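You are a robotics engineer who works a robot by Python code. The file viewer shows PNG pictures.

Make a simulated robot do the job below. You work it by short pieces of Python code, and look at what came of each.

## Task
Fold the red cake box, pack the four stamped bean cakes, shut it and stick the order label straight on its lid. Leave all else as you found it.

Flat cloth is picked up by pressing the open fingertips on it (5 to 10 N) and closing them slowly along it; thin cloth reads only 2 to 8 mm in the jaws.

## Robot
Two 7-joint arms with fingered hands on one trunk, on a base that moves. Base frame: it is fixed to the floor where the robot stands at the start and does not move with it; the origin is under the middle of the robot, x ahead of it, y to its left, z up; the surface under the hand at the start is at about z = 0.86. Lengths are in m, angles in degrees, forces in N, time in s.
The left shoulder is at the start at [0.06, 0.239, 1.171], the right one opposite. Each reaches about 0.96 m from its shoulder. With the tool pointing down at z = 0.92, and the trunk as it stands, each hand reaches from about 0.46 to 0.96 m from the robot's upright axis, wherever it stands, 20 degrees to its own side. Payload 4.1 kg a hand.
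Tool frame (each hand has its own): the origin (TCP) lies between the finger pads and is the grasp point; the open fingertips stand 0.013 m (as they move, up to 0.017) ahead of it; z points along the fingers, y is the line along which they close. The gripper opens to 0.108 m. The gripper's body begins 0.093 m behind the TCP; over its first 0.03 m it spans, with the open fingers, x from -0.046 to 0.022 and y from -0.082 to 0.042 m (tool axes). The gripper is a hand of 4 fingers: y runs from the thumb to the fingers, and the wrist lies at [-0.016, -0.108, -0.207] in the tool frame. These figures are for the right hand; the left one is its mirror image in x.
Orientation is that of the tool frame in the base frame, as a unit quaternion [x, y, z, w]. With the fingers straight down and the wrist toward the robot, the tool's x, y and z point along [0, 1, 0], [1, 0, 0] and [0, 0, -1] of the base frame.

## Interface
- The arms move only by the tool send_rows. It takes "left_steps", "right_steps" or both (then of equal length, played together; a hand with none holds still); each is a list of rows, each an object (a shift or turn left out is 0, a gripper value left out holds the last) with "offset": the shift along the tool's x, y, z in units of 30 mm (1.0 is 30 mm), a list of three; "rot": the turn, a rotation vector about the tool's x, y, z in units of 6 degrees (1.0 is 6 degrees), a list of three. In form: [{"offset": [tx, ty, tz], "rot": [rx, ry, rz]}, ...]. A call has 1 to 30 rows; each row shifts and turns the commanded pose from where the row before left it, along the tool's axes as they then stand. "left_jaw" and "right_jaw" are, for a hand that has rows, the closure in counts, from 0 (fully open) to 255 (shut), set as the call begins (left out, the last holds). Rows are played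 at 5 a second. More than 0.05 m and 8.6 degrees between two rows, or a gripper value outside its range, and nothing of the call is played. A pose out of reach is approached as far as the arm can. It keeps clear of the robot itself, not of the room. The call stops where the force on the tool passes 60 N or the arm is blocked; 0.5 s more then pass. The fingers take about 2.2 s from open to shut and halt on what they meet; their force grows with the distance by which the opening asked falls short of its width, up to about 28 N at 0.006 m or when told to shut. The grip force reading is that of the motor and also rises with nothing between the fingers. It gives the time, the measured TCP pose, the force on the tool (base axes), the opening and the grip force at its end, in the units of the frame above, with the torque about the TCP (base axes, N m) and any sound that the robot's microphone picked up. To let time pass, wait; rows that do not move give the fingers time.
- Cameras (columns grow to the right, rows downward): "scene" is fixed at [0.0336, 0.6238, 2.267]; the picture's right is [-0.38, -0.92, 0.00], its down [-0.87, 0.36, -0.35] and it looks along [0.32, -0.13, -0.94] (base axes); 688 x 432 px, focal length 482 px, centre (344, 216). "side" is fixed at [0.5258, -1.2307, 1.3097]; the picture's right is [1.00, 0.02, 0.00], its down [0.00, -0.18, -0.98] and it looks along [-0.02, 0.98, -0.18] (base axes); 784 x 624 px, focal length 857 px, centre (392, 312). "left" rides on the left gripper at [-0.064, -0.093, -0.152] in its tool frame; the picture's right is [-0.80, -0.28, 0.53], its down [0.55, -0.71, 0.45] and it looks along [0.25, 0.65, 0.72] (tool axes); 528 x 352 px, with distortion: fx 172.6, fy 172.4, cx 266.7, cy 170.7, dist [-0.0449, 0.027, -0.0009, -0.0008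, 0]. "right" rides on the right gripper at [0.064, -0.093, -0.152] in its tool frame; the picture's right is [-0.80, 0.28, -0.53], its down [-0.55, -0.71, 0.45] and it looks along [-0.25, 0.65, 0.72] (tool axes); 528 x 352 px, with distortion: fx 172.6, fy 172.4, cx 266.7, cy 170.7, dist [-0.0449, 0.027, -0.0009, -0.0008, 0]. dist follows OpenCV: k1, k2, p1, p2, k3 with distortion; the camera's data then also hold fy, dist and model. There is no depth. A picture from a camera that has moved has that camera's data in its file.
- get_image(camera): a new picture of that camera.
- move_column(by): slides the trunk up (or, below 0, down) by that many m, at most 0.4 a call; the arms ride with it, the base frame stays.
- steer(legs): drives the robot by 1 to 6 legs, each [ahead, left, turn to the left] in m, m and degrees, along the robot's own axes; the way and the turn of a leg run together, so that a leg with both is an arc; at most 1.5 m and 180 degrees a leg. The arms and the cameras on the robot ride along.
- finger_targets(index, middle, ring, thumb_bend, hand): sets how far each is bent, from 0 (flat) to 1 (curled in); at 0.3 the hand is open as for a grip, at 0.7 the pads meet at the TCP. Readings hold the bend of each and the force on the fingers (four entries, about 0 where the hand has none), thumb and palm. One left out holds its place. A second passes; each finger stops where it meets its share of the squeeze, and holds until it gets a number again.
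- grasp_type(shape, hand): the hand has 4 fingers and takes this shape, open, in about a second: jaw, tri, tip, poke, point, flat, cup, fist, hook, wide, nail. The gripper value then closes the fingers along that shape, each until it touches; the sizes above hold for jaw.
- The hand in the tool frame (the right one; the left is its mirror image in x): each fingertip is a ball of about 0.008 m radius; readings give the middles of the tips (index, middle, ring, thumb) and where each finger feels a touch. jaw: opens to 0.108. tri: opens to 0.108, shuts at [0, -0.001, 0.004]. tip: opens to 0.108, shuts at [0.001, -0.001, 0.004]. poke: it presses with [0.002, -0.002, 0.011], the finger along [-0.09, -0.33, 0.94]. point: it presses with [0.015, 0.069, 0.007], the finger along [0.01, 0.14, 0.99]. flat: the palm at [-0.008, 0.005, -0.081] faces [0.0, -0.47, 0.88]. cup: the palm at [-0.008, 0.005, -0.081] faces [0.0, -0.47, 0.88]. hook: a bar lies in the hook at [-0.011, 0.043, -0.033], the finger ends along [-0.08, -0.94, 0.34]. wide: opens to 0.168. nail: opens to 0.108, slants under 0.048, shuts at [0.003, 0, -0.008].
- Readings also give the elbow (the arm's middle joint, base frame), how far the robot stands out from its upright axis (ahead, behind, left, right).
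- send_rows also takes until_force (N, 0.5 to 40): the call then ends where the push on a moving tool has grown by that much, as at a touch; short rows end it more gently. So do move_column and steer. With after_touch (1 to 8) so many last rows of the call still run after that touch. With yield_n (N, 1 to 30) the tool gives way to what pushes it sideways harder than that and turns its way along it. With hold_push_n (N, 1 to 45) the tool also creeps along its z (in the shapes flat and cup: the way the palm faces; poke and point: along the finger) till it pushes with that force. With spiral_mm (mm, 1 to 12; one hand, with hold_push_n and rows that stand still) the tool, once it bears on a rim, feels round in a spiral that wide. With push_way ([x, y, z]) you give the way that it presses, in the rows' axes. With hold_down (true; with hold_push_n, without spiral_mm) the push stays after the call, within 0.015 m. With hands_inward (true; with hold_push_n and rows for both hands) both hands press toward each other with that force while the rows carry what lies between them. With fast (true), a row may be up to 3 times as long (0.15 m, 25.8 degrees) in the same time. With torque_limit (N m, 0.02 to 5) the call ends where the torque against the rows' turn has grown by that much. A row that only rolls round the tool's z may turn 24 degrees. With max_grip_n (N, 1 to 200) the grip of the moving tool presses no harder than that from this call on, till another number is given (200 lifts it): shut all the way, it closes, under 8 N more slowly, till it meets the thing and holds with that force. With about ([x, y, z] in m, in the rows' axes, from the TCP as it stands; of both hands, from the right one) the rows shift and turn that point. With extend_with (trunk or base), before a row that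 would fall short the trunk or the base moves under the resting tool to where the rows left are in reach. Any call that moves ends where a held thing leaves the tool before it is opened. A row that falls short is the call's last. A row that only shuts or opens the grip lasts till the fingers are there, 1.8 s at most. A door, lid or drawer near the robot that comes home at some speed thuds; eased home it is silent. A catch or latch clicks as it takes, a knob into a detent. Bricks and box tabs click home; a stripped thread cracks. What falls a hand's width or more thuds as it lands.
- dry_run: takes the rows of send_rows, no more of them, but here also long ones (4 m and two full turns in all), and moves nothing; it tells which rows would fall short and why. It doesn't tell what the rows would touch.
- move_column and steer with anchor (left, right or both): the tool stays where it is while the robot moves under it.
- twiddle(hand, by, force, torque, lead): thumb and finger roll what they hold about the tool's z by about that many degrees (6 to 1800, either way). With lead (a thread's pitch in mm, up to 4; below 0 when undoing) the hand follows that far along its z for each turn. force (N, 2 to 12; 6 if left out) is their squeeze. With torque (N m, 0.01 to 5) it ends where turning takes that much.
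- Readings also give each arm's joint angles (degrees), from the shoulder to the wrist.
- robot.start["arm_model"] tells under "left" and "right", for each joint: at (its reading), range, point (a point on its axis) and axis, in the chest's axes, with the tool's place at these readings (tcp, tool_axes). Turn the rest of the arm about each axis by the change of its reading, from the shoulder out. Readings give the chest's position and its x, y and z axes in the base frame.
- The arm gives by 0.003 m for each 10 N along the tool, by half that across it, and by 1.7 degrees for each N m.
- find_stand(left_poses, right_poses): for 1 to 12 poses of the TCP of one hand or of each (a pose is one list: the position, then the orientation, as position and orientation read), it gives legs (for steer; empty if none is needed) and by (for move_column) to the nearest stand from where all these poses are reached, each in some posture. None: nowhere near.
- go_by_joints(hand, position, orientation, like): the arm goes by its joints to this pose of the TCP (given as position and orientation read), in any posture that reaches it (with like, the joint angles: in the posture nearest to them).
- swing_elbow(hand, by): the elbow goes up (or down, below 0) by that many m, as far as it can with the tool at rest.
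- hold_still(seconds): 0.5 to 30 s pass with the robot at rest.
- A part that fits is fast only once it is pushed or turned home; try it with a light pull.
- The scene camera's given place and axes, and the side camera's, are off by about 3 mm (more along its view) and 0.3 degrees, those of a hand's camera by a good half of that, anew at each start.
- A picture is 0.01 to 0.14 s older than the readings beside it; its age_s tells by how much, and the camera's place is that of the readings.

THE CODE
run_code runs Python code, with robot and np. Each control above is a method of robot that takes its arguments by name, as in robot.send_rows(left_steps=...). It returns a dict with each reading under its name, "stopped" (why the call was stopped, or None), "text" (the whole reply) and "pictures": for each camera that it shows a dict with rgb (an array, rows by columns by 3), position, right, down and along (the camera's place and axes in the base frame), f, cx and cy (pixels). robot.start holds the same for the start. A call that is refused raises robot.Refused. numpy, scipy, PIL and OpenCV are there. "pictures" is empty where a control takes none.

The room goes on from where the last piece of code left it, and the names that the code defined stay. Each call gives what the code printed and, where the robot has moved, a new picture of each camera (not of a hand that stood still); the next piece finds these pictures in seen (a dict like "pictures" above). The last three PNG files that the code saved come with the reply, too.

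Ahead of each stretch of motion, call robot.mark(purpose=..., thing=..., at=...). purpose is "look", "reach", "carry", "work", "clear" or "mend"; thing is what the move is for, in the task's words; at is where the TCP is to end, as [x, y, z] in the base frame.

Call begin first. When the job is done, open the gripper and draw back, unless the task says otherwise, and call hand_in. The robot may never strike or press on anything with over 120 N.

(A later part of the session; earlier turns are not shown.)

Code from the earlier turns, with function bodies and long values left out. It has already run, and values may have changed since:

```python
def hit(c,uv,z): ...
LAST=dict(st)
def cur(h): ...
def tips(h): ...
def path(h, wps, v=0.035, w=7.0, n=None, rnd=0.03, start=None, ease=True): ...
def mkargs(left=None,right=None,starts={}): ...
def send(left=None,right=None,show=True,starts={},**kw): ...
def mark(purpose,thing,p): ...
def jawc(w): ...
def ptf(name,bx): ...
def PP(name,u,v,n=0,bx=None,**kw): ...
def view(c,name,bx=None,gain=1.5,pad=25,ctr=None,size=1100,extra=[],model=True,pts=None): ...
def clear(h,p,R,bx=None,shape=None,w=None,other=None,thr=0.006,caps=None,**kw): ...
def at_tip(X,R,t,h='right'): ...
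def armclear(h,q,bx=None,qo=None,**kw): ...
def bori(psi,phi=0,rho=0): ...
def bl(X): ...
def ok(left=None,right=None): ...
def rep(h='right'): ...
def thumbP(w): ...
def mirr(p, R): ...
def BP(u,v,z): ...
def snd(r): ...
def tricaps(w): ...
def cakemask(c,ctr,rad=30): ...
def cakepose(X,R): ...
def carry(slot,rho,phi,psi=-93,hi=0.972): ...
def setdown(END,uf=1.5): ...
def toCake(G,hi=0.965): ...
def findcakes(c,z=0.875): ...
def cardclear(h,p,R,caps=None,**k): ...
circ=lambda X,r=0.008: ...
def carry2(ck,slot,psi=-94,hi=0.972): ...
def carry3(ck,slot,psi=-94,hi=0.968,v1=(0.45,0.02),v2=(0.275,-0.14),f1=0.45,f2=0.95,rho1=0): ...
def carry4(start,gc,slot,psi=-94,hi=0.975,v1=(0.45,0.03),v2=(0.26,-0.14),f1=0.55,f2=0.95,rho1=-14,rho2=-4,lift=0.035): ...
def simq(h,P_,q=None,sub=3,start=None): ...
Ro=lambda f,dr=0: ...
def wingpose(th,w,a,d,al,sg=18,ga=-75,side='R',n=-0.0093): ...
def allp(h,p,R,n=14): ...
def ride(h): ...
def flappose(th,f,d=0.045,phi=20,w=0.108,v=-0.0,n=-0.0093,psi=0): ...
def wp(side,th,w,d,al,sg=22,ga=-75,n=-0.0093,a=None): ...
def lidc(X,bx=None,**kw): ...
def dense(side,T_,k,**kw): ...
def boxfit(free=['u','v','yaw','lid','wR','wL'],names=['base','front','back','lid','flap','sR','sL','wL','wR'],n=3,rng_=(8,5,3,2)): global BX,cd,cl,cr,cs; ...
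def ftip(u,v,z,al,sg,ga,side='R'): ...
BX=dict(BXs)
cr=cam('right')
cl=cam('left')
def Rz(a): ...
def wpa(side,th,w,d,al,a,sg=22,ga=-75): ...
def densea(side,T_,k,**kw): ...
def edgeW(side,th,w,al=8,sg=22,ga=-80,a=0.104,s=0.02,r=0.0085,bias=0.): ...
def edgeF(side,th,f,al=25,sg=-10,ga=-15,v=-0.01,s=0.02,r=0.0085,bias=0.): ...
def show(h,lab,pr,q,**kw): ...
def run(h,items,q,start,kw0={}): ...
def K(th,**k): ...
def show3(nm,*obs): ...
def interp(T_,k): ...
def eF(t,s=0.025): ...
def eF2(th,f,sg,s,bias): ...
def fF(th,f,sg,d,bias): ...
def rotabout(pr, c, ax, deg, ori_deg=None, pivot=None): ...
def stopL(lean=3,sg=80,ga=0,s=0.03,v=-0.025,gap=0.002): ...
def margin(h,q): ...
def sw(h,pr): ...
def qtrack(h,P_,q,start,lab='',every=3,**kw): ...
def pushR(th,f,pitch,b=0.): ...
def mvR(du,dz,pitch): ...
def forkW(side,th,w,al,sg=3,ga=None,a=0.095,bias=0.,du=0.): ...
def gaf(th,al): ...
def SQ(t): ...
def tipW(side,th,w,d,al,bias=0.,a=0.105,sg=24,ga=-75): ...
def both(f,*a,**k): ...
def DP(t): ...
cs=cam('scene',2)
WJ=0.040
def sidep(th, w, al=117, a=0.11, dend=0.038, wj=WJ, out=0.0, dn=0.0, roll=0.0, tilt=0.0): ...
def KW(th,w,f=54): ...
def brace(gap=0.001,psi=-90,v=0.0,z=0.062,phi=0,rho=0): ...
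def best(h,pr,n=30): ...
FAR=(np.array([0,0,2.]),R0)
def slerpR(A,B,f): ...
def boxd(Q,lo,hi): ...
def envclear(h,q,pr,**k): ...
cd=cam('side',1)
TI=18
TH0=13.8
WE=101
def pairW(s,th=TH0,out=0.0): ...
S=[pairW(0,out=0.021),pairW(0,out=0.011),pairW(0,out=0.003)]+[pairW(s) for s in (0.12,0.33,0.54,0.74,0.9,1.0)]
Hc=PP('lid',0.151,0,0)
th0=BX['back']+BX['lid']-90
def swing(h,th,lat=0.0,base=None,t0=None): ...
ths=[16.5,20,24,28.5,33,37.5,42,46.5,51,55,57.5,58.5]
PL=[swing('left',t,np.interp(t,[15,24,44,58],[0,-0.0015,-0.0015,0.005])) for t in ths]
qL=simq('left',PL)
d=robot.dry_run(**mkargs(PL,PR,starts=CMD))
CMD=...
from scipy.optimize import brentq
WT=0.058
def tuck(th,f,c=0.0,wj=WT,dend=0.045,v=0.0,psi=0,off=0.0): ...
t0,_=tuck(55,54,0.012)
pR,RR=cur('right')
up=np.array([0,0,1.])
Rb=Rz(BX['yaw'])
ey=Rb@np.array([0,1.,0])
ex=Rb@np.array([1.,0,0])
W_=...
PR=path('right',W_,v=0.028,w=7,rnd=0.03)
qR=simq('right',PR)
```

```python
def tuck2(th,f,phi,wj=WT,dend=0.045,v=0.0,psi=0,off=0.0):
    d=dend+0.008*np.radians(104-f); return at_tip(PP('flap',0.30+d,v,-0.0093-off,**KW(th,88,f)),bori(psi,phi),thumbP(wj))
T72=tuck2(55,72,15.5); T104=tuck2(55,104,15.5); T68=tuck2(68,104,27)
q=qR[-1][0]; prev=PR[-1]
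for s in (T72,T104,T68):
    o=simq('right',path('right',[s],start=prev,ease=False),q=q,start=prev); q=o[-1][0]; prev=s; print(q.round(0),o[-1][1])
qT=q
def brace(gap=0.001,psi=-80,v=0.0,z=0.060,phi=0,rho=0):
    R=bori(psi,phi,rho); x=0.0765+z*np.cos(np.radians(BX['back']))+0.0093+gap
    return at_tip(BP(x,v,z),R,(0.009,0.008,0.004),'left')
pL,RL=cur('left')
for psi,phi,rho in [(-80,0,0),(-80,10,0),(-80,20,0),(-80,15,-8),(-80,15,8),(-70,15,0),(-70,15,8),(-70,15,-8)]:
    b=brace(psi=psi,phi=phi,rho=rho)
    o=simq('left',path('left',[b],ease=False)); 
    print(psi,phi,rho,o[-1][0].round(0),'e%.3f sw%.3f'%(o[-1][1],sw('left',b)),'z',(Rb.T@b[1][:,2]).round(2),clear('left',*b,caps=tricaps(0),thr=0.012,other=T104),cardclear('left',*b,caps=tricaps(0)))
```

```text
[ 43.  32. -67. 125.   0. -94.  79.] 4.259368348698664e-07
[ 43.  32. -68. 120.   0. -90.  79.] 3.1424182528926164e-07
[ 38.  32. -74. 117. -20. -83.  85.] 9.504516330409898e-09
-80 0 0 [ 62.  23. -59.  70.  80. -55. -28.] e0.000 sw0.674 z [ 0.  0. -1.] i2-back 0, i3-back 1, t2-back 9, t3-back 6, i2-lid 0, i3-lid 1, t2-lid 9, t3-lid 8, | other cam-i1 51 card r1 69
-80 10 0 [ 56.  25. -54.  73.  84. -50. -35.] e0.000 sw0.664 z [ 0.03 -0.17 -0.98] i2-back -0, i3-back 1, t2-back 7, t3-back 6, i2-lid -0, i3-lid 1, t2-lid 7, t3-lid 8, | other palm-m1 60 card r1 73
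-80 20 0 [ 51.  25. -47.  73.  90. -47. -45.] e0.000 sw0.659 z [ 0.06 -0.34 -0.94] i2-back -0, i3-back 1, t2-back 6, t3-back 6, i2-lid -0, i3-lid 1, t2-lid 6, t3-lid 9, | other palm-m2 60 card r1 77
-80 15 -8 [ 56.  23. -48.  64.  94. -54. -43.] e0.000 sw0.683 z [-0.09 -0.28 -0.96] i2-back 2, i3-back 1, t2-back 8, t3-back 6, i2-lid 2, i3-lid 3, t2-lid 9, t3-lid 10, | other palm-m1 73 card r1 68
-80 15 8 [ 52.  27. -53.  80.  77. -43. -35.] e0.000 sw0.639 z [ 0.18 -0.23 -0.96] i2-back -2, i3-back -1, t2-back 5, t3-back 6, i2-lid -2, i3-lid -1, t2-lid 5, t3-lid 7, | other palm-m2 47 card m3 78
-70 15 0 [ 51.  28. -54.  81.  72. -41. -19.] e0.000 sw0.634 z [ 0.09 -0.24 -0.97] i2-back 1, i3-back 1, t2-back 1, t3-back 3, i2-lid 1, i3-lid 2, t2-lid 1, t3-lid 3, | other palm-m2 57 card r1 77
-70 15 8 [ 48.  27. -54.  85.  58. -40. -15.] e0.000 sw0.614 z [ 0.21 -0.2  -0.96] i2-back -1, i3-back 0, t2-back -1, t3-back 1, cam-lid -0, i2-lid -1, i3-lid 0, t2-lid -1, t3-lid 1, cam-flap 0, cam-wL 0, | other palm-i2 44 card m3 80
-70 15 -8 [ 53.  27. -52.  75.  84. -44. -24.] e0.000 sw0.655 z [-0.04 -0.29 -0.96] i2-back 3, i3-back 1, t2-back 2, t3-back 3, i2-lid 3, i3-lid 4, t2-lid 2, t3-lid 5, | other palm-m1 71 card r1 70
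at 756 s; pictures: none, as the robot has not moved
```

```python
t0=tuck2(55,54,15.5)
W_=[(pR-ey*0.018+up*0.022,slerpR(RR,t0[1],0.1)),(pR-ey*0.005+up*0.075-ex*0.012,slerpR(RR,t0[1],0.5)),(t0[0]+up*0.03-ey*0.02,slerpR(RR,t0[1],0.95)),(t0[0]+up*0.012,t0[1])]
PR=path('right',W_,v=0.028,w=7.5,rnd=0.03)+[(t0[0]+up*0.003,t0[1])]+[tuck2(55,f,15.5) for f in (59,65,70,72)]
for i,x in enumerate(PR[:13]): print(i,clear('right',*x,shape='jaw',w=WT,thr=0.02))
st={'right':CMD['right']}
d=robot.dry_run(**mkargs(None,PR,starts=st)); print(d['text'][:60])
if 'every row is in reach' in d['text']:
    mark('reach','the front flap of the lid',PR[-1][0]); r=send(None,PR,starts=st,right_jaw=jawc(WT)); CMD['right']=PR[-1]
    BX.update(flap=72)
    print((cur('right')[0]-CMD['right'][0]).round(4),LAST['right_fingertips'])
    boxfit(free=['u','v','yaw','lid','flap'],n=1,rng_=(4,3,2))
    view(cl,'/tmp/a.png',size=800); view(cr,'/tmp/b.png',size=800); view(cd,'/tmp/c.png',size=800)
```

```text
0 i3-lid 15, m3-lid 16, r3-lid 18, i3-wR 19, m3-wR 17, r3-wR 18, t3-wR 13, | other i3-i3 168
1 | other i3-i3 178
2 t3-wR 20, | other i3-i3 177
3 t3-lid 18, t3-wR 19, | other i3-i3 177
4 t3-lid 17, t3-flap 20, | other i3-i3 177
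5 t3-lid 19, t3-flap 18, | other i3-i3 170
6 t3-flap 19, | other i3-i3 155
7 | other i3-i3 137
8 | other i3-i3 119
9 | other i3-i3 103
10 t3-flap 20, | other i3-i3 82
11 i3-lid 20, m3-lid 20, t3-flap 11, | other i3-i3 70
12 i3-lid 12, m3-lid 12, r3-lid 15, i3-flap 14, m3-flap 14, r3-flap 16, t2-flap 20, t3-flap 3, | other i3-i3 67
every row is in reach
right fingertips at the last pose, as 
t 760.4 stopped: None
  > right joints allow a turn about the tool's z of: [30.0, -330.0]
l p [ 0.1785 -0.2657  0.9853] ang [-53.8  52.2 -30.6] F [-0.1 -0.3  0.4] w 0.0381 ff [0.6, 0.2, 0.0, 0.0, 0.0, 0.1] q [ 18  37 -25 104 110 -32 -35] elb [-0.26  0.04  1.03]
r p [ 0.1728 -0.374   1.0147] ang [14.5 15.7  0.3] F [-1.2  0.2  0.6] w 0.0578 ff [0.1, 0.1, 0.0, 0.1, 1.5, 0.0] q [ 44  33 -68 126   1 -94  80] elb [ 0.02 -0.76  1.09]
[-0.001   0.002   0.0039] [[0.0093, 0.0359, 0.0044], [-0.0104, 0.0354, 0.0037], [-0.028, 0.0374, 0.0002], [-0.0036, -0.0378, 0.0028]]
{'u': 0.2254, 'v': -0.366, 'yaw': 14.7, 'lid': 58.9, 'flap': 68.1} n 627 med 0.5
theta 56.4
/tmp/a.png box (185, 137, 396, 352) scale 3.5
/tmp/b.png box (95, 117, 363, 327) scale 3.0
/tmp/c.png box (367, 280, 562, 439) scale 4.0
at 760 s; pictures: scene, right, side, a.png, b.png, c.png
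```

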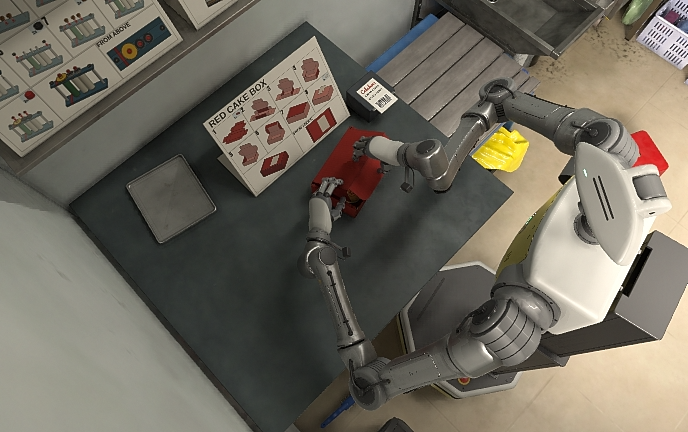

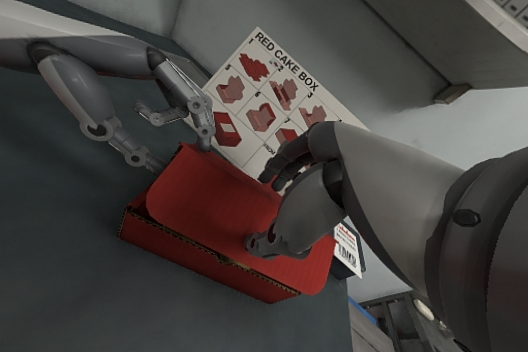

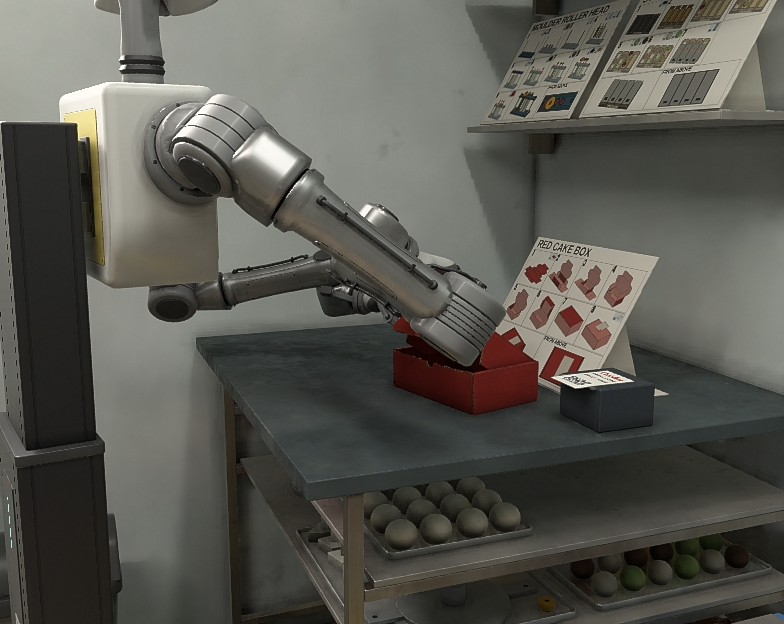

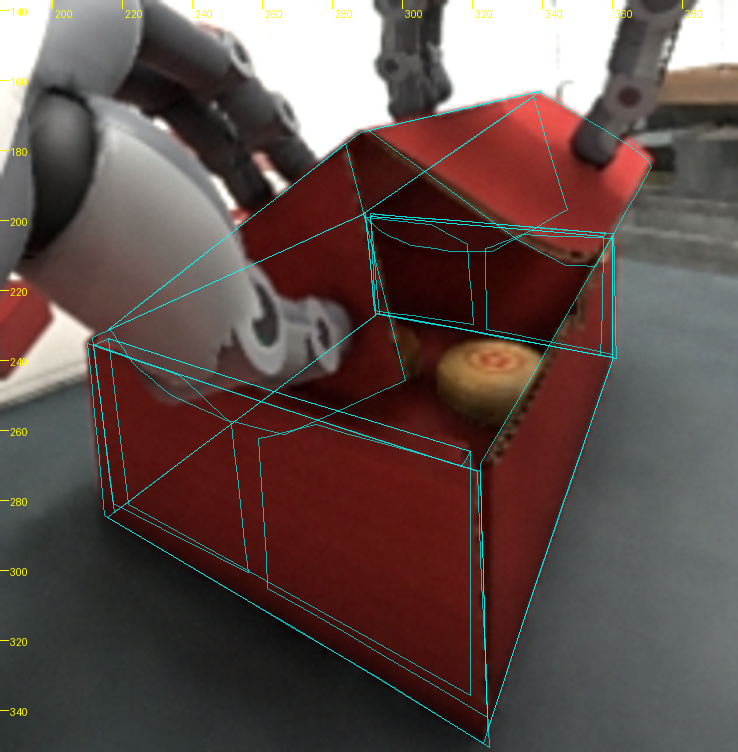

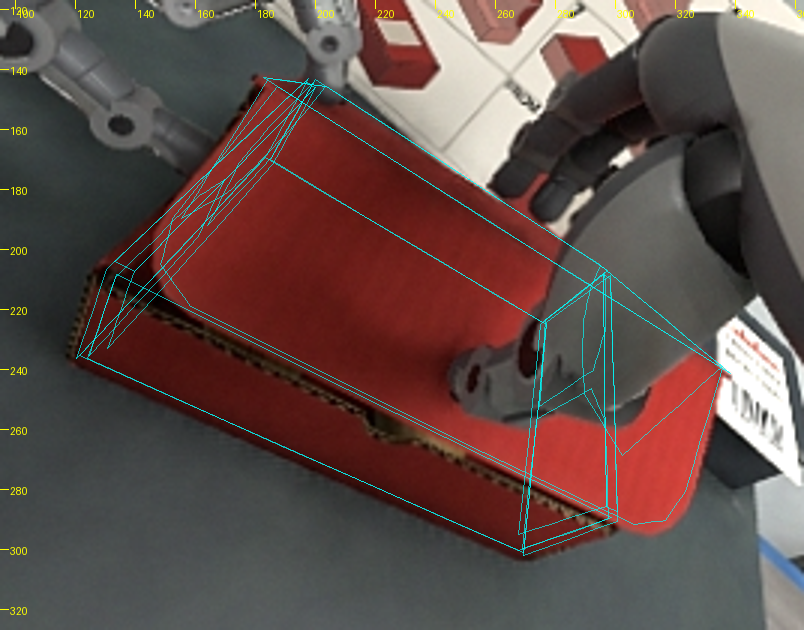

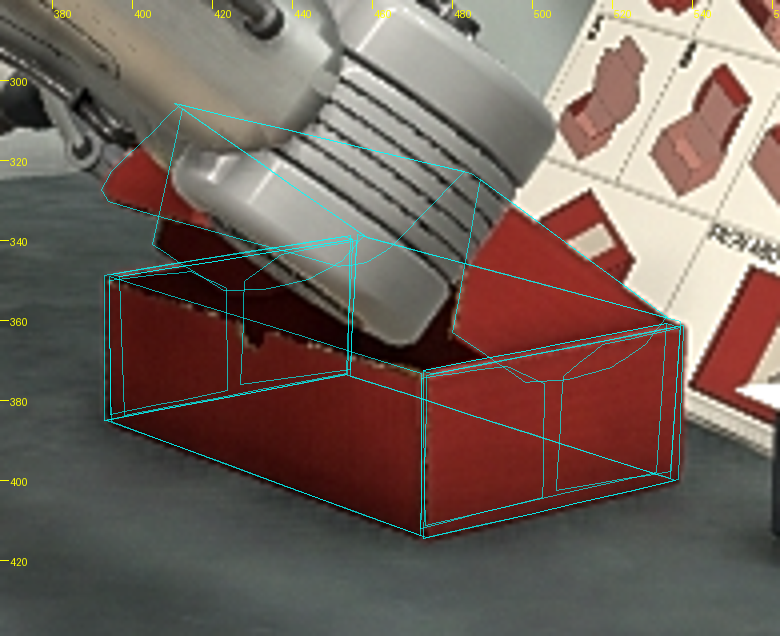

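```python
Rb=Rz(BX['yaw']); ey=Rb@np.array([0,1.,0]); ex=Rb@np.array([1.,0,0]); en=ptf('lid',BX)[0][:,2]
pL,RL=cur('left'); B_=brace(gap=0.004,psi=-82,phi=8,v=0.0)
W_=[(pL+ey*0.02-en*0.03,slerpR(RL,B_[1],0.12)),(B_[0]+up*0.055+ex*0.005+ey*0.055,slerpR(RL,B_[1],0.7)),(B_[0]+up*0.02+ex*0.008+ey*0.005,B_[1]),B_]
PL=path('left',W_,v=0.026,w=7.5,rnd=0.03); qL=simq('left',PL)
for i,x in enumerate(PL): print(i,qL[i][0].round(0).astype(int),'e%.3f'%qL[i][1],clear('left',*x,caps=tricaps(max(0,0.04-0.01*(i+1))),thr=0.02),cardclear('left',*x,caps=tricaps(0.0)),armclear('left',qL[i][0]))
print(ok(PL,None))
```

```text
0 [ 20  38 -25 104 110 -33 -33] e0.000 i2-lid 16, i3-lid 5, m3-lid 6, i2-wL 16, i3-wL 8, m3-wL 6, t3-wL 7, | other i3-i3 70 card r1 220 arm: table 114 box 187(lid) other 216 wall 231
1 [ 24  41 -26 104 108 -36 -31] e0.000 i3-lid 17, m3-lid 20, t3-lid 15, i3-wL 17, m3-wL 20, t3-wL 15, | other i3-i2 80 card r1 217 arm: table 135 box 196(lid) other 221 wall 217
2 [ 29  41 -29 100 105 -38 -31] e0.000 i3-lid 20, t3-lid 9, t3-wL 9, | other i3-i3 78 card r1 198 arm: table 145 box 187(lid) other 216 wall 218
3 [ 35  40 -33  96 103 -41 -31] e0.000 t3-lid 13, t3-wL 13, | other i3-i3 79 card r1 175 arm: table 158 box 176(lid) other 211 wall 226
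4 [ 40  38 -36  91 100 -45 -33] e0.000 t3-lid 20, | other i2-i3 83 card r1 153 arm: table 174 box 167(lid) other 205 wall 239
5 [ 46  36 -39  85  98 -48 -34] e0.000 | other i2-i3 92 card r1 130 arm: table 190 box 162(lid) other 189 wall 256
6 [ 50  33 -42  79  96 -51 -36] e0.000 | other i2-i3 100 card r1 110 arm: table 205 box 157(lid) other 171 wall 276
7 [ 54  30 -46  75  92 -53 -37] e0.000 | other palm-m1 100 card r1 94 arm: table 217 box 147(lid) other 145 wall 298
8 [ 58  27 -50  72  88 -54 -37] e0.000 i3-back 16, t3-back 20, i3-lid 16, t3-lid 20, | other palm-m2 90 card r1 81 arm: table 223 box 134(lid) other 114 wall 322
9 [ 59  24 -53  69  86 -54 -37] e0.000 i2-back 11, i3-back 8, t2-back 19, t3-back 14, i2-lid 11, i3-lid 8, t2-lid 19, t3-lid 14, | other cam-i1 80 card r1 72 arm: table 215 box 115(lid) other 89 wall 340
10 [ 58  24 -53  69  85 -53 -37] e0.000 i1-back 20, i2-back 3, i3-back 4, t2-back 11, t3-back 10, i1-lid 19, i2-lid 3, i3-lid 4, t2-lid 11, t3-lid 12, | other cam-i1 75 card r1 70 arm: table 204 box 104(lid) other 81 wall 342
True
at 760 s; pictures: scene, side
```

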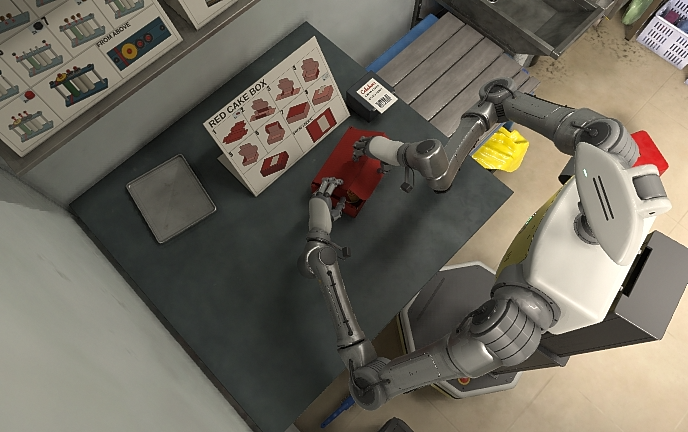

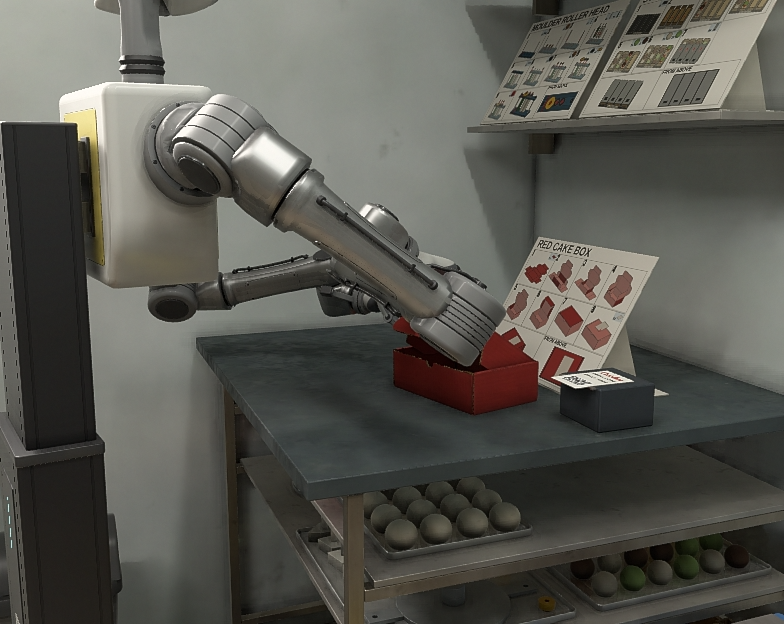

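```python
PR=path('right',[tuck2(55.5,72,15.5)],n=2,ease=False)
if ok(PL,PR):
    mark('reach','the back wall of the box, to brace it',PL[-1][0]); r=send(PL,PR,left_jaw=255)
    print((cur('left')[0]-PL[-1][0]).round(4),(cur('right')[0]-PR[-1][0]).round(4),LAST['left_fingertips'])
    boxfit(free=['u','v','yaw','lid','flap'],n=1,rng_=(4,3,2)); rep('left'); rep('right')
    view(cl,'/tmp/a.png',size=800); view(cr,'/tmp/b.png',size=800); view(cd,'/tmp/c.png',size=800)
```

```text
t 763.8 stopped: None
  > left joints allow a turn about the tool's z of: [30.0, -60.0]
  > right joints allow a turn about the tool's z of: [30.0, -330.0]
l p [ 0.3197 -0.3342  0.9216] ang [-67.2   8.   -0.1] F [-0.  -0.1  0.1] w 0.0001 ff [0.0, 0.0, 0.0, 0.1, 0.0, 0.0] q [ 58  24 -53  70  84 -53 -36] elb [-0.03 -0.06  1.15]
r p [ 0.1747 -0.3779  1.0083] ang [14.9 15.4 -0.3] F [-0.9 -0.4  0.5] w 0.0577 ff [0.0, 0.1, 0.0, 0.0, 1.6, 0.0] q [ 44  33 -68 126   1 -94  80] elb [ 0.02 -0.76  1.09]
[-0.0001 -0.0029 -0.0028] [ 0.0018 -0.0016 -0.0011] [[-0.009, 0.0064, 0.0046], [0.0093, 0.0024, 0.0031], [0.0269, -0.0076, -0.0614], [-0.002, -0.0012, 0.0015]]
{'u': 0.2252, 'v': -0.3668, 'yaw': 13.4, 'lid': 58.0, 'flap': 67.9} n 529 med 0.58
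theta 55.5
l tips [[0.0917, 0.0014, 0.0564], [0.0974, 0.0104, 0.0584]] touch []
r tips [[-0.0162, 0.0111, 0.152], [-0.0873, -0.0037, 0.134]] touch [None, None, None, [-0.0857, -0.0018, 0.1262]]
/tmp/a.png box (243, 0, 528, 352) scale 2.5
/tmp/b.png box (91, 107, 364, 328) scale 3.0
/tmp/c.png box (367, 279, 562, 439) scale 4.0
at 764 s; pictures: scene, right, left, side, a.png, b.png, c.png
```

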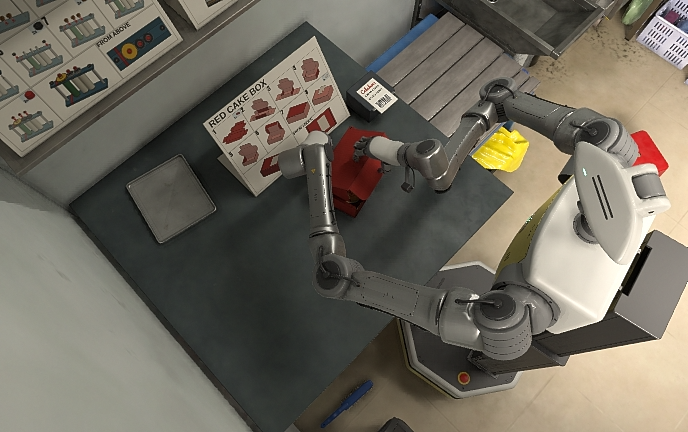

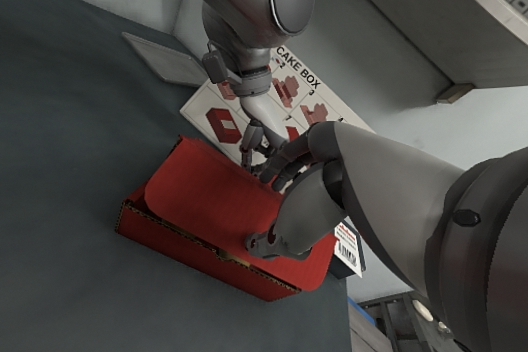

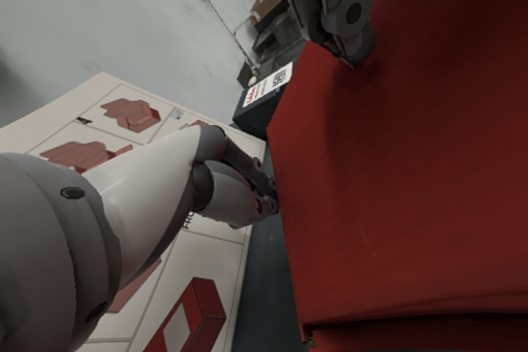

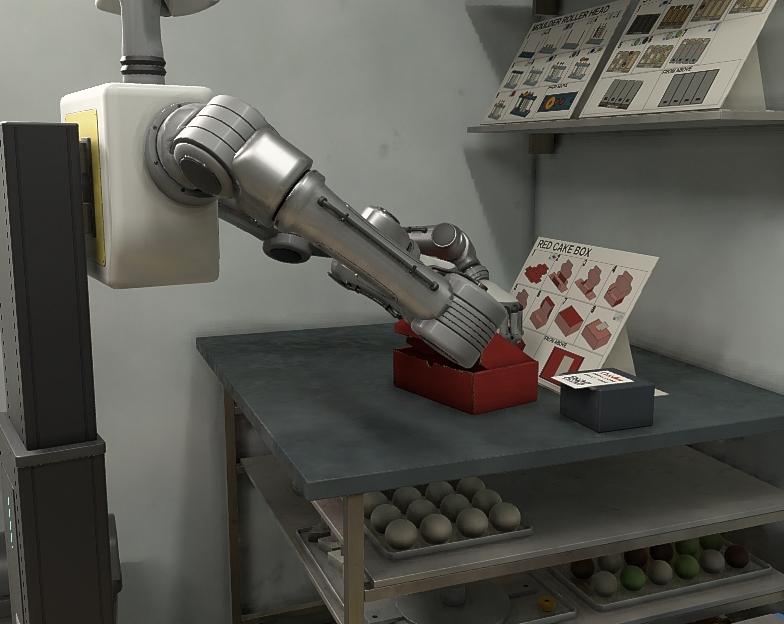

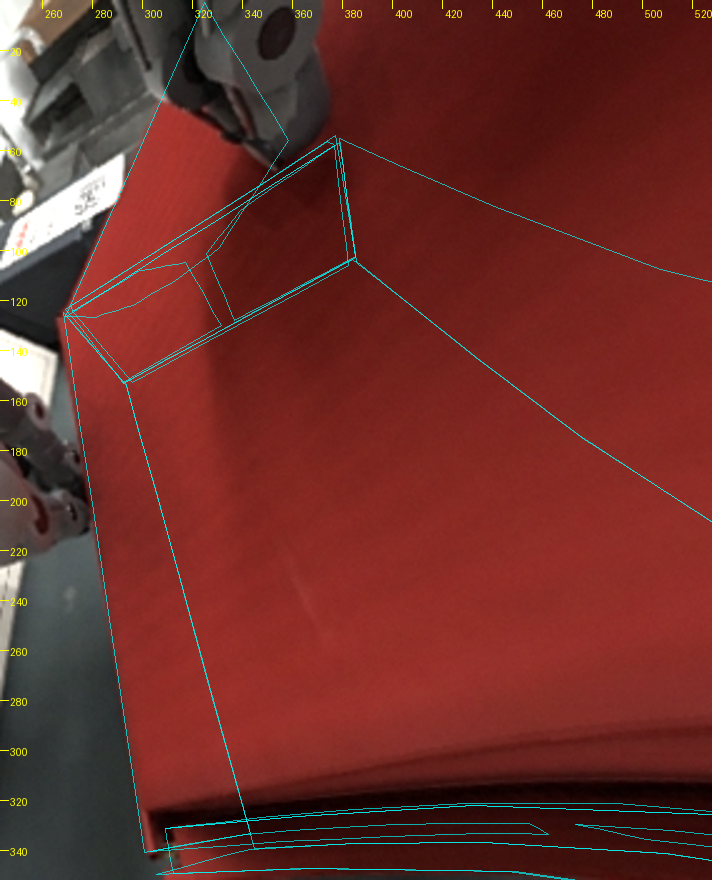

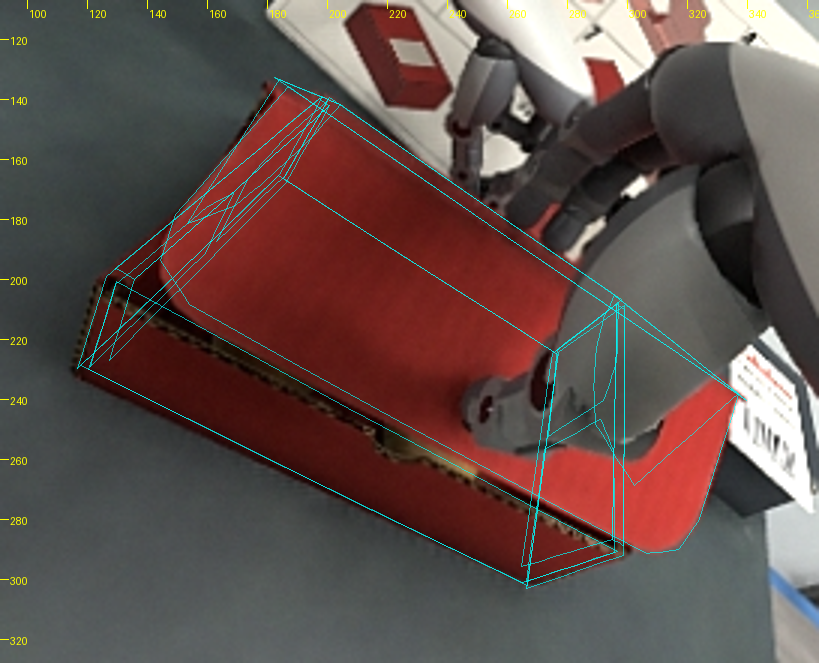

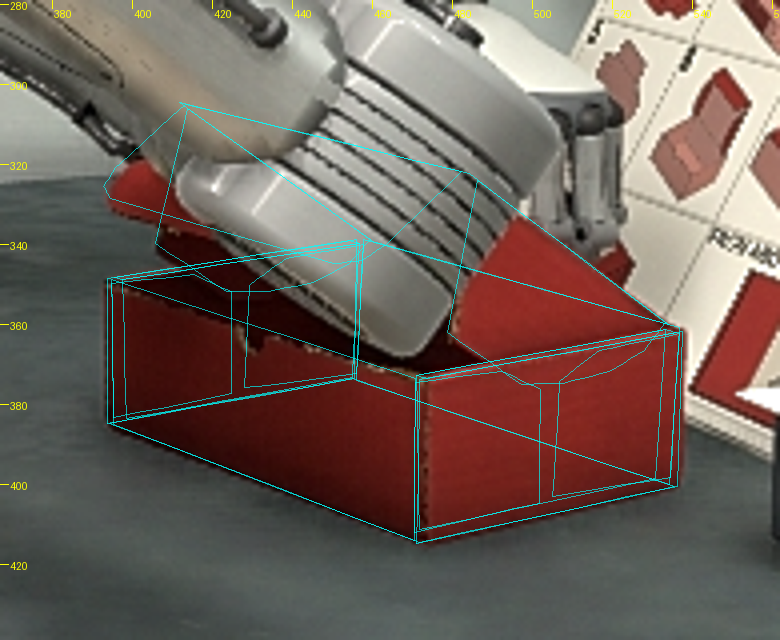

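```python
BX['yaw']=14.2
Rb=Rz(BX['yaw']); ey=Rb@np.array([0,1.,0]); ex=Rb@np.array([1.,0,0])
PR=[tuck2(55.5,f,15.5,dend=0.044) for f in (77,84,91,98,103,105)]
pL,RL=cur('left'); PL=[(pL-ex*0.001,RL),(pL-ex*0.002,RL)]
print((PR[0][0]-cur('right')[0]).round(4))
if ok(PL,PR):
    mark('work','the front flap of the lid',PR[-1][0]); r=send(PL,PR)
    print((cur('right')[0]-PR[-1][0]).round(4),LAST['right_fingertips'],LAST['left_fingertips'])
    BX['flap']=101
    boxfit(free=['u','v','yaw','lid','flap'],n=1,rng_=(4,3,2)); rep('left'); rep('right')
    view(cs,'/tmp/a.png',size=800); view(cr,'/tmp/b.png',size=1000); view(cd,'/tmp/c.png',size=1000)
```

```text
[ 0.0013  0.0021 -0.0016]
t 765.5 stopped: None
  > left joints allow a turn about the tool's z of: [30.0, -60.0]
  > right joints allow a turn about the tool's z of: [60.0, -90.0]
l p [ 0.3205 -0.3338  0.9224] ang [-66.9   8.   -0.1] F [ 4.5  0.2 -1. ] w 0.0001 ff [3.4, 0.0, 0.0, 0.1, 0.0, 0.1] q [ 58  24 -55  71  85 -52 -36] elb [-0.03 -0.06  1.15]
r p [ 0.1908 -0.3713  0.9927] ang [14.4 15.2  0.4] F [-3.3 -0.3  1.6] w 0.0585 ff [0.0, 0.0, 0.0, 0.0, 3.6, 0.0] q [ 43  32 -68 121   0 -90  80] elb [ 0.02 -0.75  1.09]
[-0.0027  0.0001 -0.0012] [[0.0093, 0.0359, 0.0044], [-0.0104, 0.0354, 0.0037], [-0.028, 0.0374, 0.0002], [-0.0042, -0.0389, 0.0028]] [[-0.0093, 0.0107, 0.0058], [0.011, -0.01, -0.0043], [0.0272, -0.0043, -0.0708], [-0.0042, 0.0047, 0.0]]
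{'u': 0.2261, 'v': -0.3656, 'yaw': 14.0, 'lid': 58.0, 'flap': 94.2} n 458 med 0.54
theta 55.5
l tips [[0.0919, -0.0047, 0.0566], [0.0959, 0.0028, 0.0615]] touch [[0.085, -0.0107, 0.0731], None, None, None]
r tips [[0.0001, 0.0126, 0.1364], [-0.0724, -0.0013, 0.1182]] touch [None, None, None, [-0.0663, -0.0004, 0.1159]]
/tmp/a.png box (285, 101, 419, 243) scale 5.5
/tmp/b.png box (81, 106, 380, 338) scale 3.5
/tmp/c.png box (368, 279, 562, 439) scale 5.0
at 766 s; pictures: scene, right, side, a.png, b.png, c.png
```

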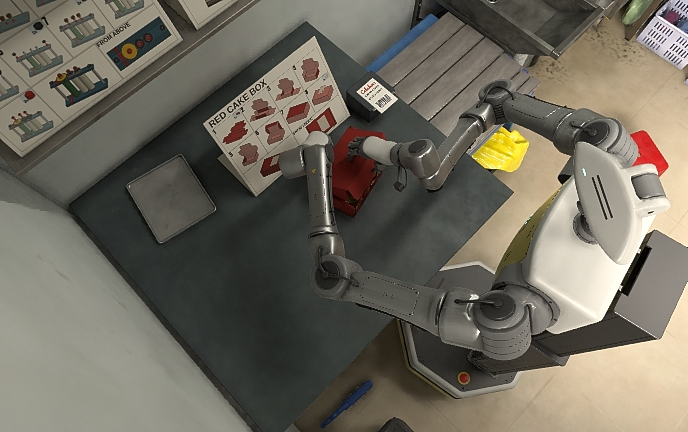

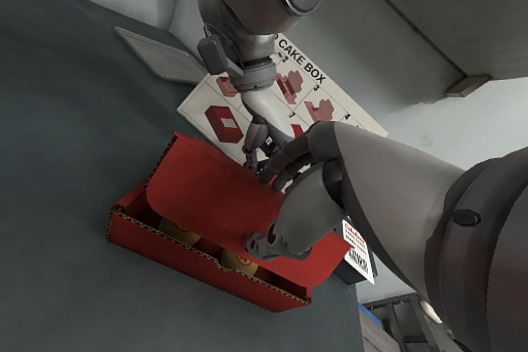

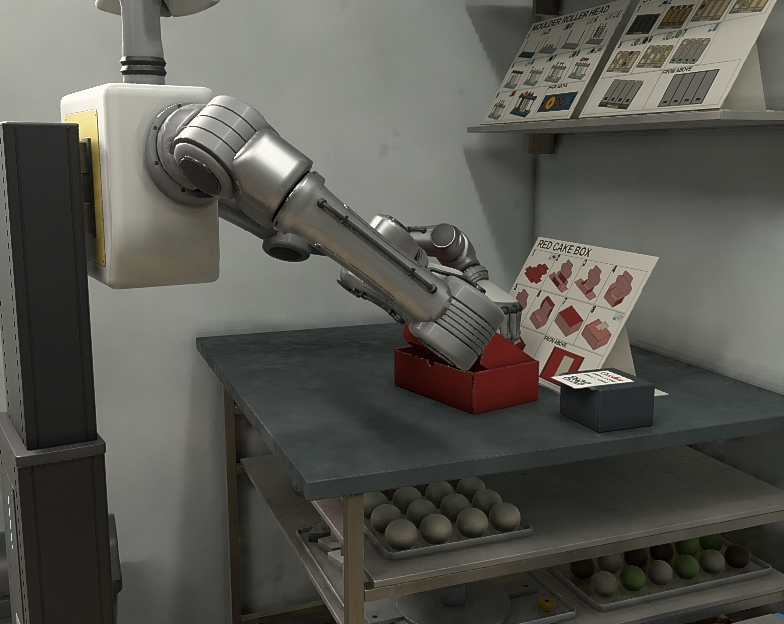

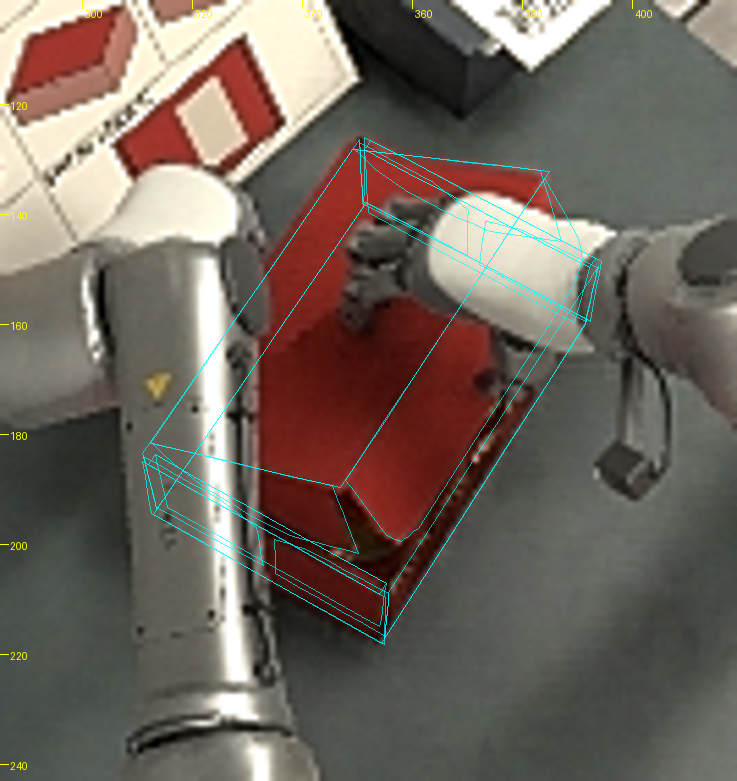

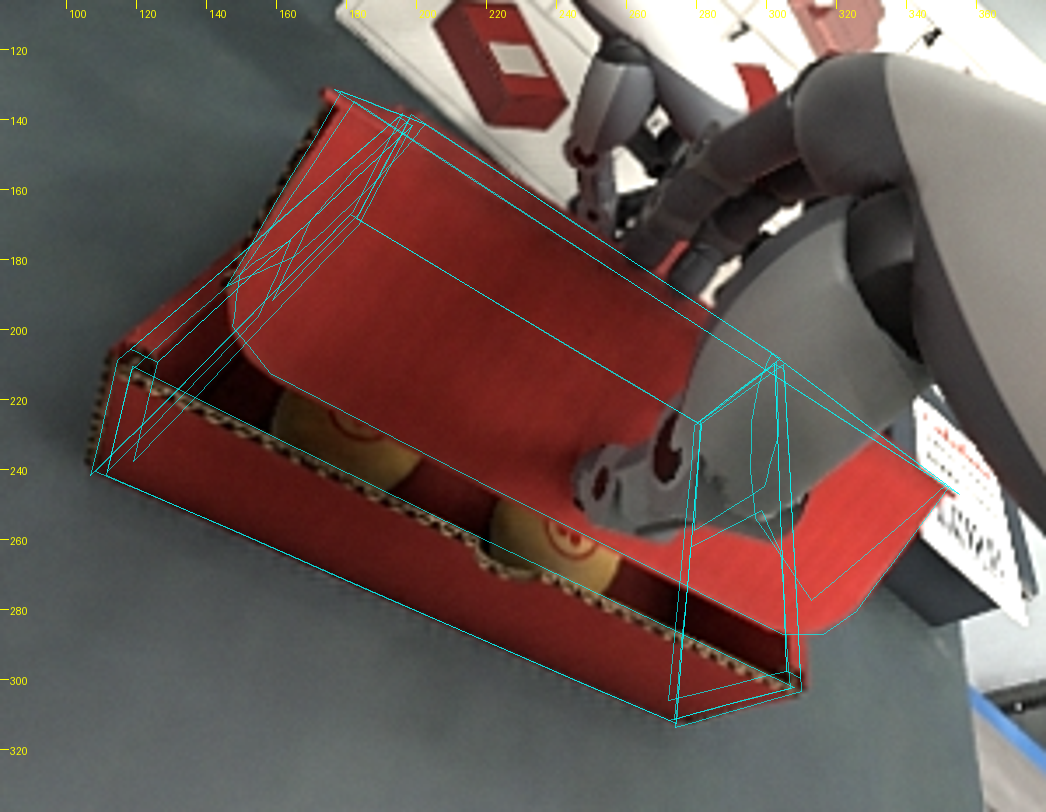

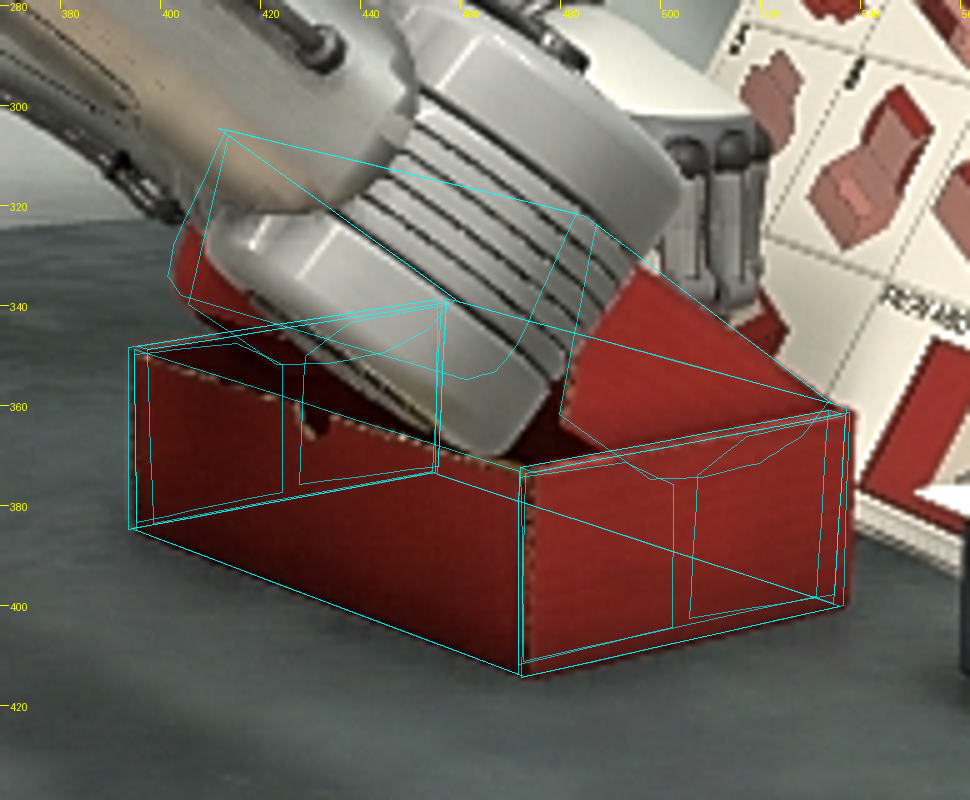

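```python
BX['yaw']=14.4
Rb=Rz(BX['yaw']); ey=Rb@np.array([0,1.,0]); ex=Rb@np.array([1.,0,0]); Hc=PP('lid',0.151,0,0)
pR,RR=cur('right'); dv=ex*0.0085-up*0.003
A=[(pR+dv*0.45,RR),(pR+dv*0.85,RR)]; base=(pR+dv,RR)
PR=A+[rotabout(base,Hc,-ey,a) for a in (1.2,3.2,5.0,5.8)]
if ok(None,PR):
    mark('work','the front flap of the lid',PR[-1][0]); r=send(None,PR)
    print((cur('right')[0]-PR[-1][0]).round(4),LAST['right_fingertips'],LAST['left_fingertips'])
    BX.update(K(61.5),flap=102)
    boxfit(free=['u','v','yaw','lid','flap'],n=1,rng_=(4,3,2)); rep('left'); rep('right'); print('tip',bl(PP('flap',0.368,0,0)).round(4))
    view(cs,'/tmp/a.png',size=900,model=False); view(cr,'/tmp/b.png',size=1000); view(cd,'/tmp/c.png',size=1000)
```

```text
t 767.2 stopped: None
  > right joints allow a turn about the tool's z of: [70.0, -120.0]
l p [ 0.3205 -0.3338  0.9223] ang [-66.9   8.   -0.1] F [ 3.3  0.6 -0.2] w 0.0001 ff [3.3, 0.0, 0.1, 0.0, 0.0, 0.0] q [ 58  24 -55  71  85 -52 -36] elb [-0.03 -0.06  1.15]
r p [ 0.1961 -0.3721  0.9798] ang [14.2 21.2 -0. ] F [-2.3 -1.   2.4] w 0.0568 ff [0.3, 0.3, 0.0, 0.0, 3.0, 0.0] q [ 41  32 -71 119  -9 -86  82] elb [ 0.01 -0.76  1.08]
[ 0.0018 -0.0017  0.0012] [[0.009, 0.0374, 0.0037], [-0.0098, 0.0366, 0.004], [-0.028, 0.0374, 0.0002], [-0.0031, -0.0346, 0.003]] [[-0.0093, 0.0107, 0.0058], [0.011, -0.01, -0.0043], [0.0272, -0.0043, -0.0708], [-0.0042, 0.0047, 0.0]]
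{'u': 0.2274, 'v': -0.3671, 'yaw': 14.3, 'lid': 63.4, 'flap': 114.3} n 452 med 0.46
theta 60.9
l tips [[0.0911, -0.0034, 0.0565], [0.0951, 0.004, 0.0614]] touch [[0.0841, -0.0098, 0.0732], None, None, None]
r tips [[0.0047, 0.0118, 0.1283], [-0.0627, -0.0002, 0.1029]] touch [None, [0.0007, -0.0073, 0.1211], None, [-0.0556, 0.0003, 0.1021]]
tip [-0.0561 -0.      0.0792]
/tmp/a.png box (286, 100, 419, 242) scale 6.5
/tmp/b.png box (70, 110, 386, 352) scale 3.0
/tmp/c.png box (369, 286, 563, 439) scale 5.0
at 767 s; pictures: scene, right, side, a.png, b.png, c.png
```

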